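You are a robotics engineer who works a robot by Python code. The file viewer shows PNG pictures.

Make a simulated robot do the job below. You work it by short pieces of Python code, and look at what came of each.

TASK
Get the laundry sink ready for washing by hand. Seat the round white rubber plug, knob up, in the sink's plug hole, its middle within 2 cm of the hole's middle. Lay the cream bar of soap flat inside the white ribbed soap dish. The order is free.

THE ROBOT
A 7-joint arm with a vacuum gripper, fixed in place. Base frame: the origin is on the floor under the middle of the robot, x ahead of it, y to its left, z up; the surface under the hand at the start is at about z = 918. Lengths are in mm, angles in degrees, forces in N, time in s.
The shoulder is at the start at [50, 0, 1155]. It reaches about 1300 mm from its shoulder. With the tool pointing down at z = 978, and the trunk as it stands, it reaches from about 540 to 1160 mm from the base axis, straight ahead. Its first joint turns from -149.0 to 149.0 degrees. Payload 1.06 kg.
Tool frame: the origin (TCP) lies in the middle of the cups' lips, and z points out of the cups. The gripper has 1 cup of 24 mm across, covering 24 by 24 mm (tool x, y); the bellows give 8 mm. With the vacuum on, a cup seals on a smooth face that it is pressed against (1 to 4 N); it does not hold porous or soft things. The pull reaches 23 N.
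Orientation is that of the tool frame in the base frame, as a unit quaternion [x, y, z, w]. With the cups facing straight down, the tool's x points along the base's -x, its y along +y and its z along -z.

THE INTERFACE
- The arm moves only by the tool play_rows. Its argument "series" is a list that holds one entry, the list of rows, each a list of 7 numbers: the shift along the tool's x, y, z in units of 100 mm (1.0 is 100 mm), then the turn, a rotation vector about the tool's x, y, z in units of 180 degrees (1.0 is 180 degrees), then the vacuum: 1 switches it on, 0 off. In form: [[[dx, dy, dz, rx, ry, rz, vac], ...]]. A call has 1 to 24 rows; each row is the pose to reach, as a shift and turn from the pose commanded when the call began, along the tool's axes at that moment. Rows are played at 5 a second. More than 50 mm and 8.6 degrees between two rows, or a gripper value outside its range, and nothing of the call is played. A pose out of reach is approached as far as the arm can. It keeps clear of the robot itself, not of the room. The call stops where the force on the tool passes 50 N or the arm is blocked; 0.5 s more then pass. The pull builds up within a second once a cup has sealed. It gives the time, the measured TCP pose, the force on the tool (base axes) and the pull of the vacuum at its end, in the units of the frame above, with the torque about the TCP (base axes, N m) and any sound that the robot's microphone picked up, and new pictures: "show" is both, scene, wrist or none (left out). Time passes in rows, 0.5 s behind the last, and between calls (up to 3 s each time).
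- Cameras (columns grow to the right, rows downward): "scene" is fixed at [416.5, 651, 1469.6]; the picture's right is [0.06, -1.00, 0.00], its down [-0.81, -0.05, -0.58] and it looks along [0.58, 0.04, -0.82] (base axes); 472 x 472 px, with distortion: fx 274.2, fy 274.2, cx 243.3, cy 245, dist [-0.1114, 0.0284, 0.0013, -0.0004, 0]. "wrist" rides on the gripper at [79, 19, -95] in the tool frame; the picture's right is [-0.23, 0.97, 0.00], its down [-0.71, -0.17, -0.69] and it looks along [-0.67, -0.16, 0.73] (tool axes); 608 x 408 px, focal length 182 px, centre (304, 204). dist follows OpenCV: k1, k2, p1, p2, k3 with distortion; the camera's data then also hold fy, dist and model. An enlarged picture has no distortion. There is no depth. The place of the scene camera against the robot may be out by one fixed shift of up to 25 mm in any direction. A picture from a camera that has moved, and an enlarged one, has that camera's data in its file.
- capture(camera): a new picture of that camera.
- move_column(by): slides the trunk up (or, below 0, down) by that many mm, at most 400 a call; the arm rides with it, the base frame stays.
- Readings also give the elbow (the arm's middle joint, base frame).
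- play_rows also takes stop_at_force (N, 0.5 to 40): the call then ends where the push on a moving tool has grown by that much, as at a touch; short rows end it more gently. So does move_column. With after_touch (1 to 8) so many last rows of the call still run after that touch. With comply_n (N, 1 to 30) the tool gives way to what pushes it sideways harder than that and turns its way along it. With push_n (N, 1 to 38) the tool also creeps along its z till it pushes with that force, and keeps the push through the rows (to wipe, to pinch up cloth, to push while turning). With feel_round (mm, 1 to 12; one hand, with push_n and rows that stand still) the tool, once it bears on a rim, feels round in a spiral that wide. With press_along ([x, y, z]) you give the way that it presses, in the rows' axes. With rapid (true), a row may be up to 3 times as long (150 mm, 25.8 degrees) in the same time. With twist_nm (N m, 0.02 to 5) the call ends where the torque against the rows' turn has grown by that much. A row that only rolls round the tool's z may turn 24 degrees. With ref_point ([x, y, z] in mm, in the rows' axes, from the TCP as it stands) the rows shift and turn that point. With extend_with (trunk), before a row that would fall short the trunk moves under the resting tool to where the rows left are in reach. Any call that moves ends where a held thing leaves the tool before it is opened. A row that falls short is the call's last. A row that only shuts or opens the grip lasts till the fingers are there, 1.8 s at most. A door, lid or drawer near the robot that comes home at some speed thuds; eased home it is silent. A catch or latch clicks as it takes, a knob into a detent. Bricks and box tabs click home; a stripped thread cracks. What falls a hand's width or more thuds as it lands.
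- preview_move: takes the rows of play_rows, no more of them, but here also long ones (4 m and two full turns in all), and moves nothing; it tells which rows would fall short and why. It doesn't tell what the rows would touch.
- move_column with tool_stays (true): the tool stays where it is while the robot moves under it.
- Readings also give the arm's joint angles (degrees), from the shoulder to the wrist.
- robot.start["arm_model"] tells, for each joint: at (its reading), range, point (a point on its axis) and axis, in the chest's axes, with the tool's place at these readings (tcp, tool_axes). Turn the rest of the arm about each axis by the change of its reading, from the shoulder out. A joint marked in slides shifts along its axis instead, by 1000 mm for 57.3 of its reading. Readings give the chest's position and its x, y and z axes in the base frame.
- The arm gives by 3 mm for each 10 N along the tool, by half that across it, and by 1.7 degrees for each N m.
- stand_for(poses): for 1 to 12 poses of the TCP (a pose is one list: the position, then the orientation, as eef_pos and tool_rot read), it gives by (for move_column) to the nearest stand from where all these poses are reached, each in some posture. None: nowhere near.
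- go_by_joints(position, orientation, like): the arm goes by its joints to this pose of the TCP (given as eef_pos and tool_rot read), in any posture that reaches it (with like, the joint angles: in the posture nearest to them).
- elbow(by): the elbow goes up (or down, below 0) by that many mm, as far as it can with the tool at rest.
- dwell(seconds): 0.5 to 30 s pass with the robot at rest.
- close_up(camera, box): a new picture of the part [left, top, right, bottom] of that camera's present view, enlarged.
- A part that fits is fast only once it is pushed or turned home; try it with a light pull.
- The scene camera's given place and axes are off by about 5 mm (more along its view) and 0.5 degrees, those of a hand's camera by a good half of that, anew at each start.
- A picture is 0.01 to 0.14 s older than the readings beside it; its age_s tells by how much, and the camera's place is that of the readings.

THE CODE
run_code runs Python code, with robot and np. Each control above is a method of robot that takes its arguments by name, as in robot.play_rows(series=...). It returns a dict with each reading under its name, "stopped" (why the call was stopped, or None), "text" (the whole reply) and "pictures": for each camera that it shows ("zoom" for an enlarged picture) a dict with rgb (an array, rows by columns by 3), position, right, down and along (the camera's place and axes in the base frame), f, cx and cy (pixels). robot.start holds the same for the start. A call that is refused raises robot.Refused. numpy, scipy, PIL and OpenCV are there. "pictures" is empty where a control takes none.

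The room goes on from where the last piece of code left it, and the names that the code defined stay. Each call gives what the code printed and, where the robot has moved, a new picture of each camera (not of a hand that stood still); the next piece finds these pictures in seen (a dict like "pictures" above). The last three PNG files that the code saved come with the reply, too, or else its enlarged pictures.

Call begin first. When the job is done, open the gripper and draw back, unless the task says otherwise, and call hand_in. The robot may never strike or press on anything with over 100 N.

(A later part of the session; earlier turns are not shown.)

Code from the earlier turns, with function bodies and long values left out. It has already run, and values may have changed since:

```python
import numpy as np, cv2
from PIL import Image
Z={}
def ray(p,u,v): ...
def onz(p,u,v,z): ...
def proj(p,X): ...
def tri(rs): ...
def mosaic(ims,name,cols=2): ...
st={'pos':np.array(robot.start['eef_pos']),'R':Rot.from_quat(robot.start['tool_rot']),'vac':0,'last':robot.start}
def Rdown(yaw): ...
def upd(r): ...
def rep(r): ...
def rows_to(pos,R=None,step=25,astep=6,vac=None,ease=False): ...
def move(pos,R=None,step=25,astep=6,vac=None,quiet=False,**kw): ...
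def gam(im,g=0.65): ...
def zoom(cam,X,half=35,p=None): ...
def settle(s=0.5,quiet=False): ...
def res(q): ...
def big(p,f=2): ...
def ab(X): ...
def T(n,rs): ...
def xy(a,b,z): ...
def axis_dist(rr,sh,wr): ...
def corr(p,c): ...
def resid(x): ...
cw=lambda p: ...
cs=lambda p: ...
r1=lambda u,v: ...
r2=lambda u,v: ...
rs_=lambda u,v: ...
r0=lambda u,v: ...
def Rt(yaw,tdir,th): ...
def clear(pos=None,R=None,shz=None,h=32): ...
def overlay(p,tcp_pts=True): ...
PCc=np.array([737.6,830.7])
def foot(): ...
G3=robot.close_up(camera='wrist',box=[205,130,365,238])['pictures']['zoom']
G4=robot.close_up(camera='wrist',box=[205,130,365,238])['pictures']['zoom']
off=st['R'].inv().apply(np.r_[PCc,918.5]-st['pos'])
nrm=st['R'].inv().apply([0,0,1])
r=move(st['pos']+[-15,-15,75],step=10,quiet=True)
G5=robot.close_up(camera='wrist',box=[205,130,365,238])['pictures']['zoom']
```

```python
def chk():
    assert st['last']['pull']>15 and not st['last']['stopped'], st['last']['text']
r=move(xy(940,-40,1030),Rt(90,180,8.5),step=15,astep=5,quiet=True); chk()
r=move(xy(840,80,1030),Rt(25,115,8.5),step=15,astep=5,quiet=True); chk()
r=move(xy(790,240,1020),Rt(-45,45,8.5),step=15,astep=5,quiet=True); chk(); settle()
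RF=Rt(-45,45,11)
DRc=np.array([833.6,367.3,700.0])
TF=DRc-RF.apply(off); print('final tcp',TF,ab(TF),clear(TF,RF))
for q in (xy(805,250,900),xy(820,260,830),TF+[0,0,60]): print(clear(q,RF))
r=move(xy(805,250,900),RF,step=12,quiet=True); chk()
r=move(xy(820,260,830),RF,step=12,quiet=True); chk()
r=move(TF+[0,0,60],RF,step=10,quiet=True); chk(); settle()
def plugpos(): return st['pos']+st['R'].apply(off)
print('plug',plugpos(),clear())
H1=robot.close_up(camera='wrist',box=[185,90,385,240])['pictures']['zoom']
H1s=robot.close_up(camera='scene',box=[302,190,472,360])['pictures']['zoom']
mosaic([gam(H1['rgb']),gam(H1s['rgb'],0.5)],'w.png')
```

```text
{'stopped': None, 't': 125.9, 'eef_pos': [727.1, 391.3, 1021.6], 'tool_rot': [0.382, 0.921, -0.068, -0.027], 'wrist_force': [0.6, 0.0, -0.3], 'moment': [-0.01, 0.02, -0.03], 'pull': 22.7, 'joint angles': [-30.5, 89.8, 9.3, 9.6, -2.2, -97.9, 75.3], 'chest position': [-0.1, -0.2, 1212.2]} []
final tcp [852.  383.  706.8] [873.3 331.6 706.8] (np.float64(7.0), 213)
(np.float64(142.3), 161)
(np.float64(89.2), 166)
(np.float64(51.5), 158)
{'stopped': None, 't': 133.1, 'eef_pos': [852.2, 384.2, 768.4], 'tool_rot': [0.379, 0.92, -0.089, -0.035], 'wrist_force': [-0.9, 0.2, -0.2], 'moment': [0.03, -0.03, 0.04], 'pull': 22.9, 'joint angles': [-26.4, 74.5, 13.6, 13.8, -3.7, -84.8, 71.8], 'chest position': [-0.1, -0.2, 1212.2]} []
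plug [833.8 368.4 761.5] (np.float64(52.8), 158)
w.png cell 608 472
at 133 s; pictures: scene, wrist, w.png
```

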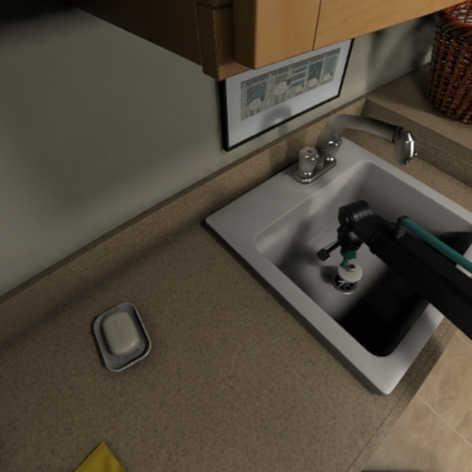

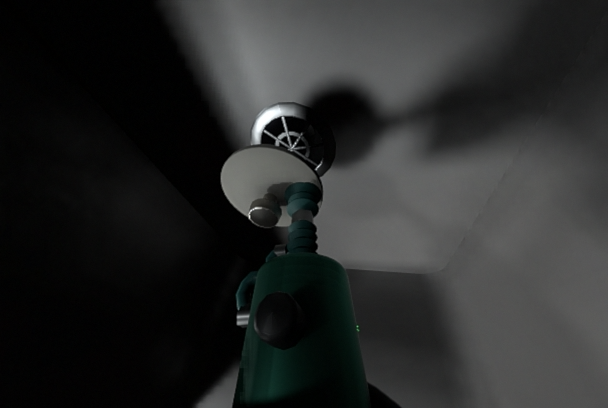

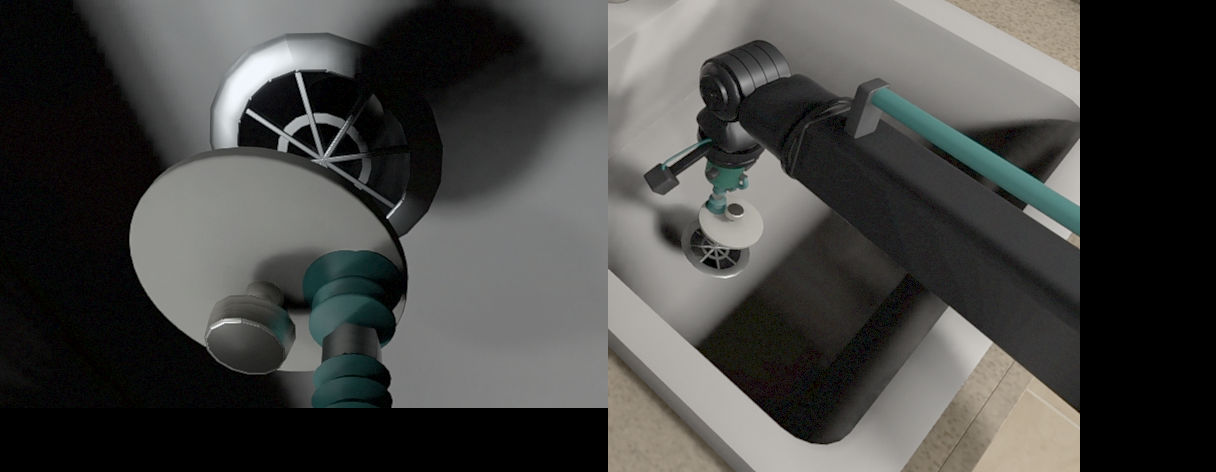

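```python
print('drain seen',onz(cw(H1),322,160,699.5))
r=move(TF+[0,0,30],RF,step=6,quiet=True); chk(); settle(quiet=True)
r=move(TF+[0,0,14],RF,step=3,quiet=True); chk(); settle()
print('plug',plugpos(),clear())
def look():
    a=robot.close_up(camera='wrist',box=[185,100,385,245])['pictures']['zoom']
    b=robot.close_up(camera='scene',box=[308,240,378,310])['pictures']['zoom']
    c=robot.close_up(camera='scene',box=[392,270,472,350])['pictures']['zoom']
    mosaic([gam(a['rgb']),gam(b['rgb'],0.5),gam(c['rgb'],0.5)],'w.png',3); return a,b,c
L=look()
```

```text
drain seen [835.5 366.7 699.5]
{'stopped': None, 't': 137.2, 'eef_pos': [851.4, 382.5, 720.2], 'tool_rot': [0.383, 0.919, -0.085, -0.038], 'wrist_force': [-1.3, -0.2, -0.3], 'moment': [0.0, -0.03, 0.0], 'pull': 22.7, 'joint angles': [-26.3, 71.8, 13.9, 14.2, -3.2, -81.9, 72.2], 'chest position': [-0.1, -0.2, 1212.2]} []
plug [832.9 366.9 713.2] (np.float64(16.6), 200)
w.png cell 608 472
at 137 s; pictures: scene, wrist, w.png
```

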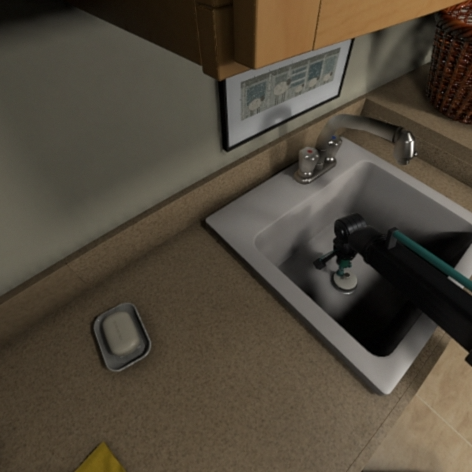

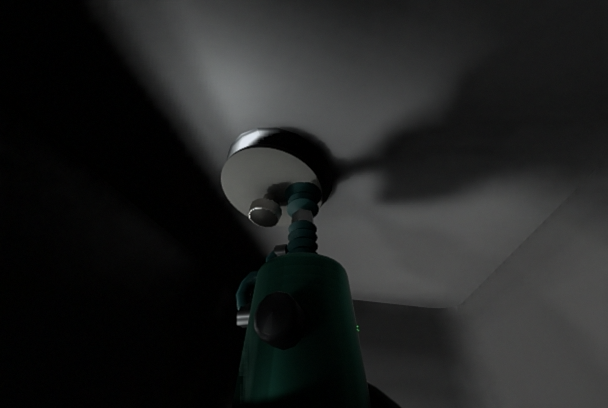

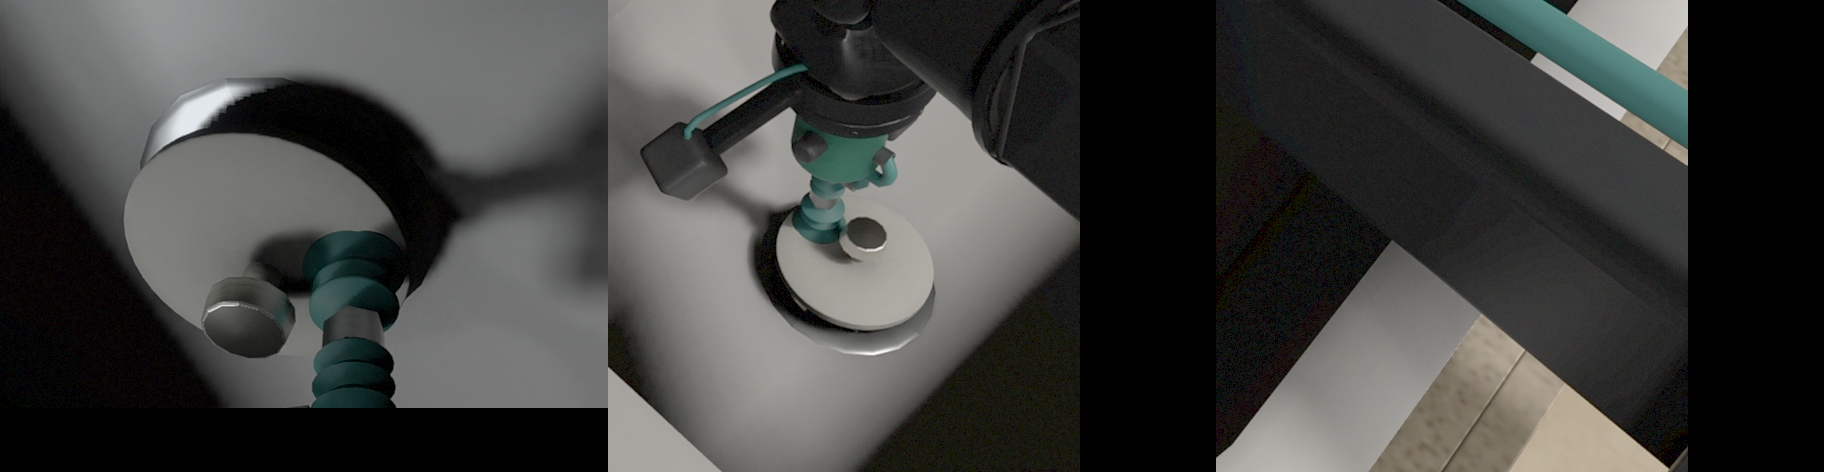

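```python
r=move(st['pos']+[1.2,0.3,-9],RF,step=1.2,stop_at_force=3); settle(1.0); print('plug',plugpos(),clear())
if not r['stopped']:
    for i in range(6):
        d=st['R'].inv().apply([0,0,-1.3])/100
        r=robot.play_rows(series=[[[*map(float,d),0,0,0,1]]]); upd(r); r=settle(1.0,quiet=True)
        print(r['wrist_force'],r['pull'],'plug',plugpos(),clear())
        if r['wrist_force'][2]>1.5: break
L=look()
```

```text
{'stopped': None, 't': 139.2, 'eef_pos': [852.5, 384.6, 709.8], 'tool_rot': [0.383, 0.918, -0.09, -0.038], 'wrist_force': [-1.3, -0.1, 0.6], 'moment': [-0.01, -0.02, 0.01], 'pull': 22.7, 'joint angles': [-26.3, 71.3, 14.1, 14.4, -3.5, -82.1, 72.4], 'chest position': [-0.1, -0.2, 1212.2]} []
{'stopped': None, 't': 140.2, 'eef_pos': [852.6, 384.6, 710.0], 'tool_rot': [0.383, 0.918, -0.09, -0.038], 'wrist_force': [0.3, -0.2, -0.9], 'moment': [-0.04, -0.03, 0.0], 'pull': 22.6, 'joint angles': [-26.3, 71.3, 14.1, 14.4, -3.5, -82.1, 72.4], 'chest position': [-0.1, -0.2, 1212.2]} []
plug [834.1 369.  703.2] (np.float64(9.9), 211)
[0.7, 0.8, -0.3] 23.0 plug [832.8 367.8 703.4] (np.float64(9.5), 210)
[-0.4, 0.4, 0.7] 22.7 plug [833.4 367.9 702. ] (np.float64(8.6), 212)
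[0.1, 0.4, 1.7] 22.6 plug [833.3 367.1 701.6] (np.float64(8.1), 212)
w.png cell 608 472
at 144 s; pictures: scene, wrist, w.png
```

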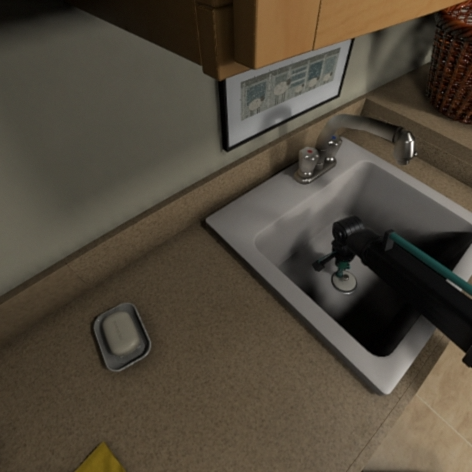

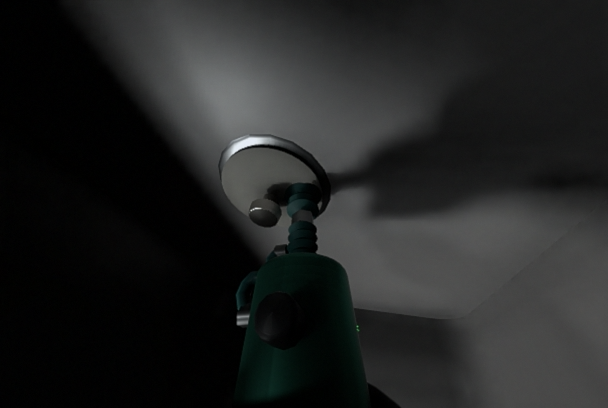

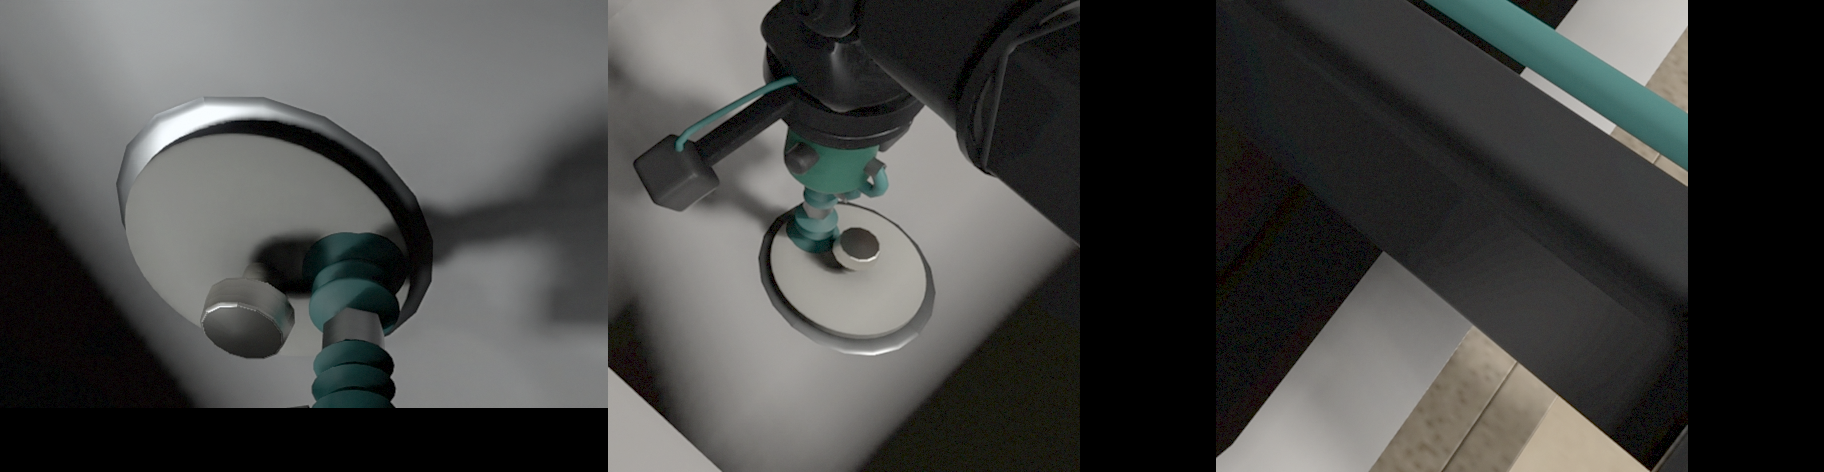

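```python
st['vac']=0
r=robot.play_rows(series=[[[0,0,0,0,0,0,0]]*5]); upd(r); rep(r)
r=robot.play_rows(series=[[[0,0.002*min(i+1,10),-0.025*(i+1),0,0,0,0] for i in range(14)]]); upd(r); rep(r)
r=move(st['pos']+[8,8,25],RF,step=8,quiet=True); settle()
L=look()
```

```text
{'stopped': None, 't': 146.1, 'eef_pos': [850.6, 383.4, 707.9], 'tool_rot': [0.379, 0.92, -0.091, -0.038], 'wrist_force': [0.9, -0.1, 1.7], 'moment': [0.02, 0.05, 0.02], 'pull': 0.0, 'joint angles': [-26.3, 71.1, 14.1, 14.4, -3.5, -81.8, 71.9], 'chest position': [-0.2, -0.2, 1212.2]} []
{'stopped': None, 't': 149.3, 'eef_pos': [858.3, 388.6, 741.1], 'tool_rot': [0.379, 0.92, -0.091, -0.038], 'wrist_force': [-0.5, 0.1, 0.4], 'moment': [0.0, -0.01, -0.01], 'pull': 0.0, 'joint angles': [-26.4, 73.1, 14.1, 14.3, -3.5, -83.8, 71.9], 'chest position': [-0.1, -0.2, 1212.2]} []
{'stopped': None, 't': 151.0, 'eef_pos': [866.5, 398.6, 765.8], 'tool_rot': [0.384, 0.919, -0.088, -0.035], 'wrist_force': [-0.2, -0.3, -0.3], 'moment': [0.02, 0.02, 0.02], 'pull': 0.0, 'joint angles': [-26.7, 74.7, 14.1, 14.4, -3.6, -85.0, 72.6], 'chest position': [-0.1, -0.2, 1212.2]} []
w.png cell 608 472
at 151 s; pictures: scene, wrist, w.png
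```

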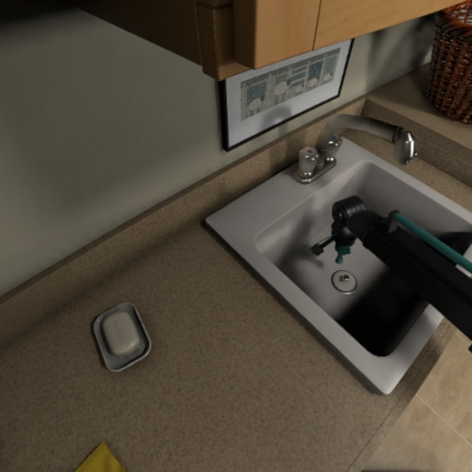

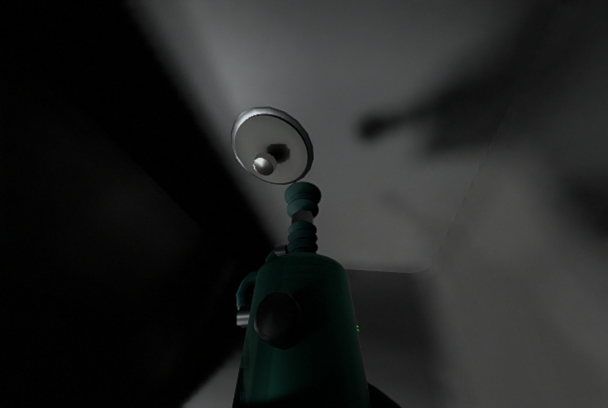

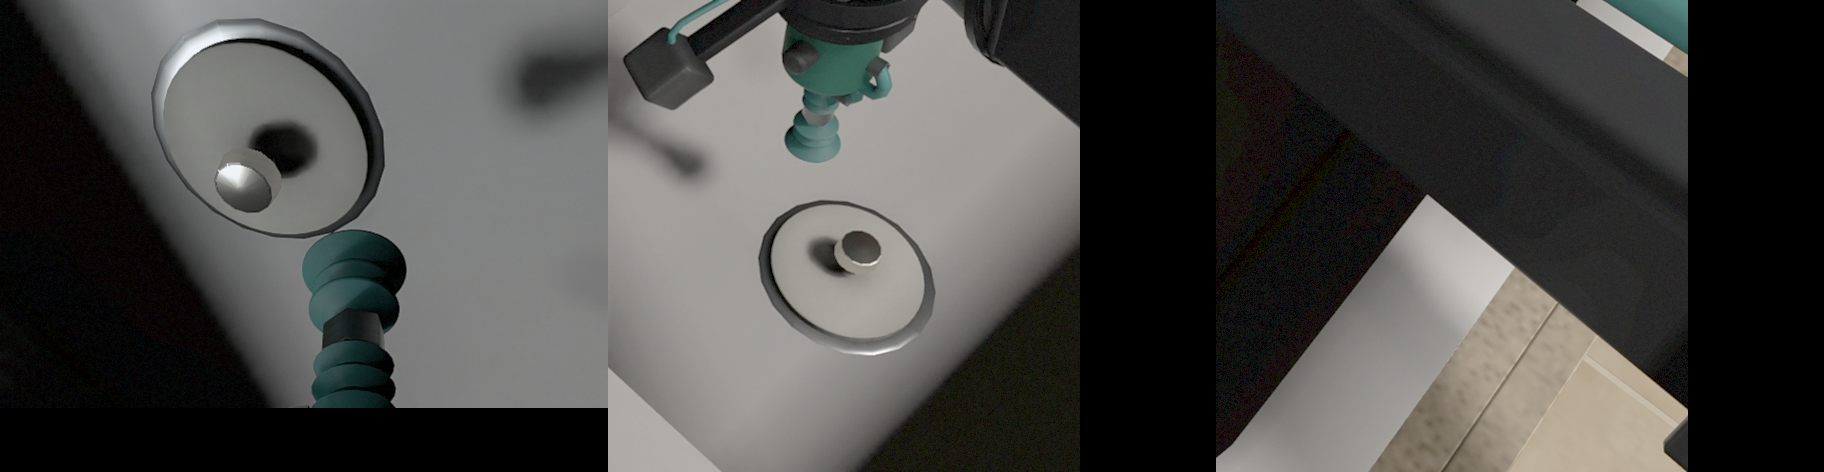

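```python
kn=T('knob now',[ray(cw(L[0]),243,187),ray(cs(L[1]),861-608,247)]); print('offset from drain centre',kn[:2]-DRc[:2], onz(cw(L[0]),243,187,726.5)[:2]-DRc[:2])
r=move(xy(820,260,830),RF,step=12,quiet=True); assert not r['stopped']
r=move(xy(805,250,900),RF,step=15,quiet=True); assert not r['stopped']
r=move(xy(780,235,1030),Rdown(-35),step=20,quiet=True); assert not r['stopped']
r=move([600,400,1110],Rdown(0),step=20,quiet=True); settle(2.0)
F={}
for n,b in dict(oldplug=[150,235,205,290],dish=[80,295,165,380],drain=[315,255,370,310]).items():
    F[n]=robot.close_up(camera='scene',box=b)['pictures']['zoom']
mosaic([gam(Z['dish']['rgb']),gam(F['dish']['rgb']),gam(Z['drain']['rgb']),gam(F['drain']['rgb'])],'w.png')
```

```text
knob now [834.2 369.8 728.1] ab [851.3 328.4 728.1] [0.1 0.1]
offset from drain centre [0.6 2.5] [0.6 0.9]
{'stopped': None, 't': 161.0, 'eef_pos': [600.1, 396.9, 1108.3], 'tool_rot': [0.001, 1.0, -0.001, 0.0], 'wrist_force': [-0.3, 0.4, -0.5], 'moment': [-0.01, 0.02, 0.0], 'pull': 0.0, 'joint angles': [-35.9, 97.5, 5.8, 6.0, -0.2, -97.6, 36.1], 'chest position': [-0.1, -0.2, 1212.2]} []
w.png cell 472 472
at 161 s; pictures: scene, wrist, w.png
```

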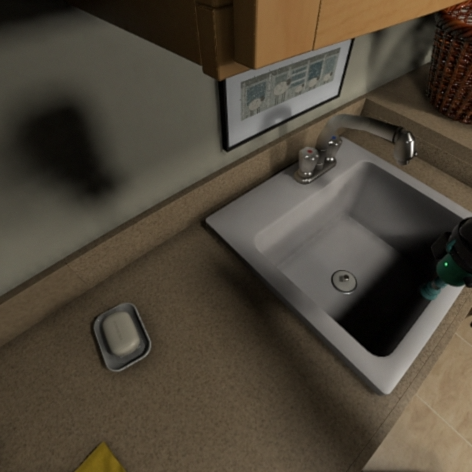

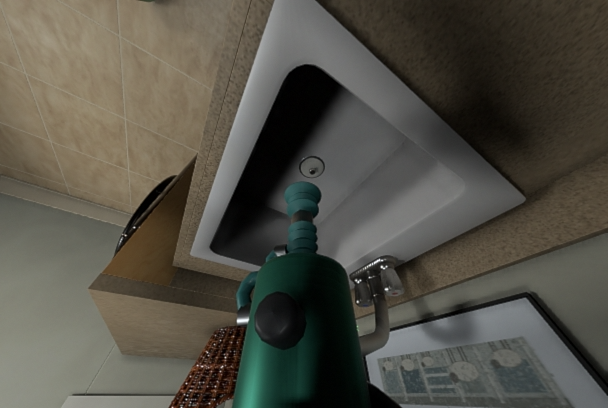

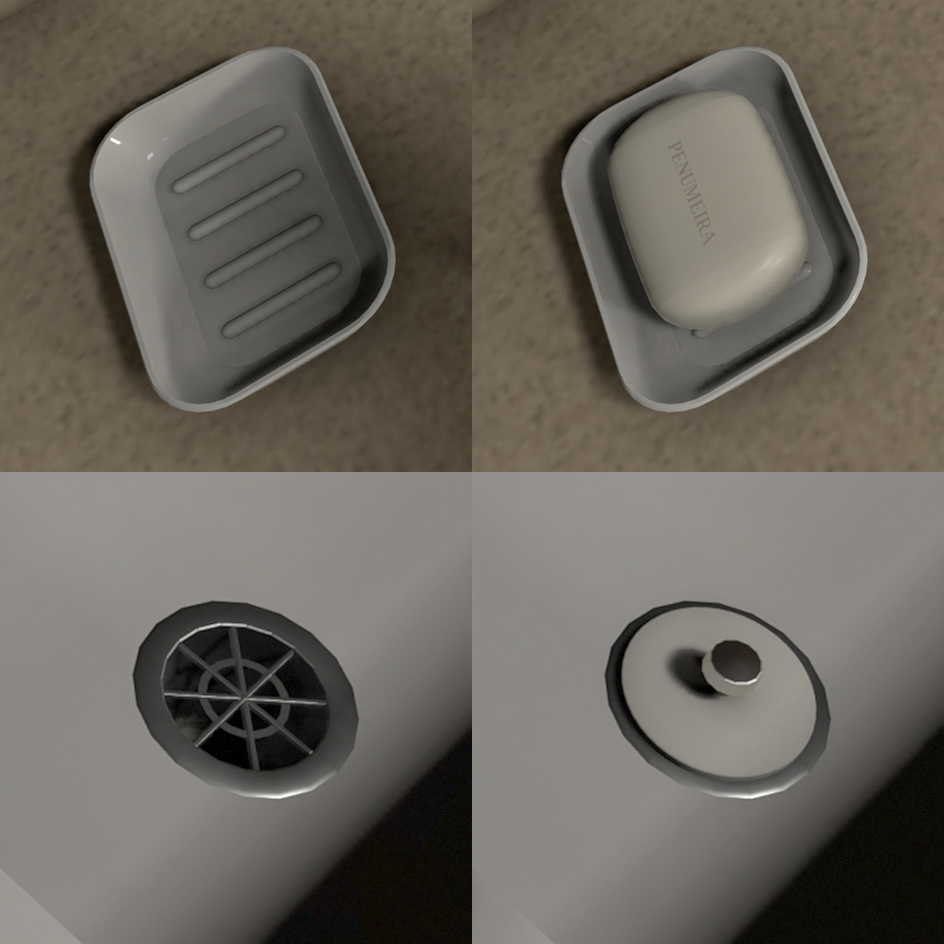

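Request:
hand_in()

```text
Handed in.
```

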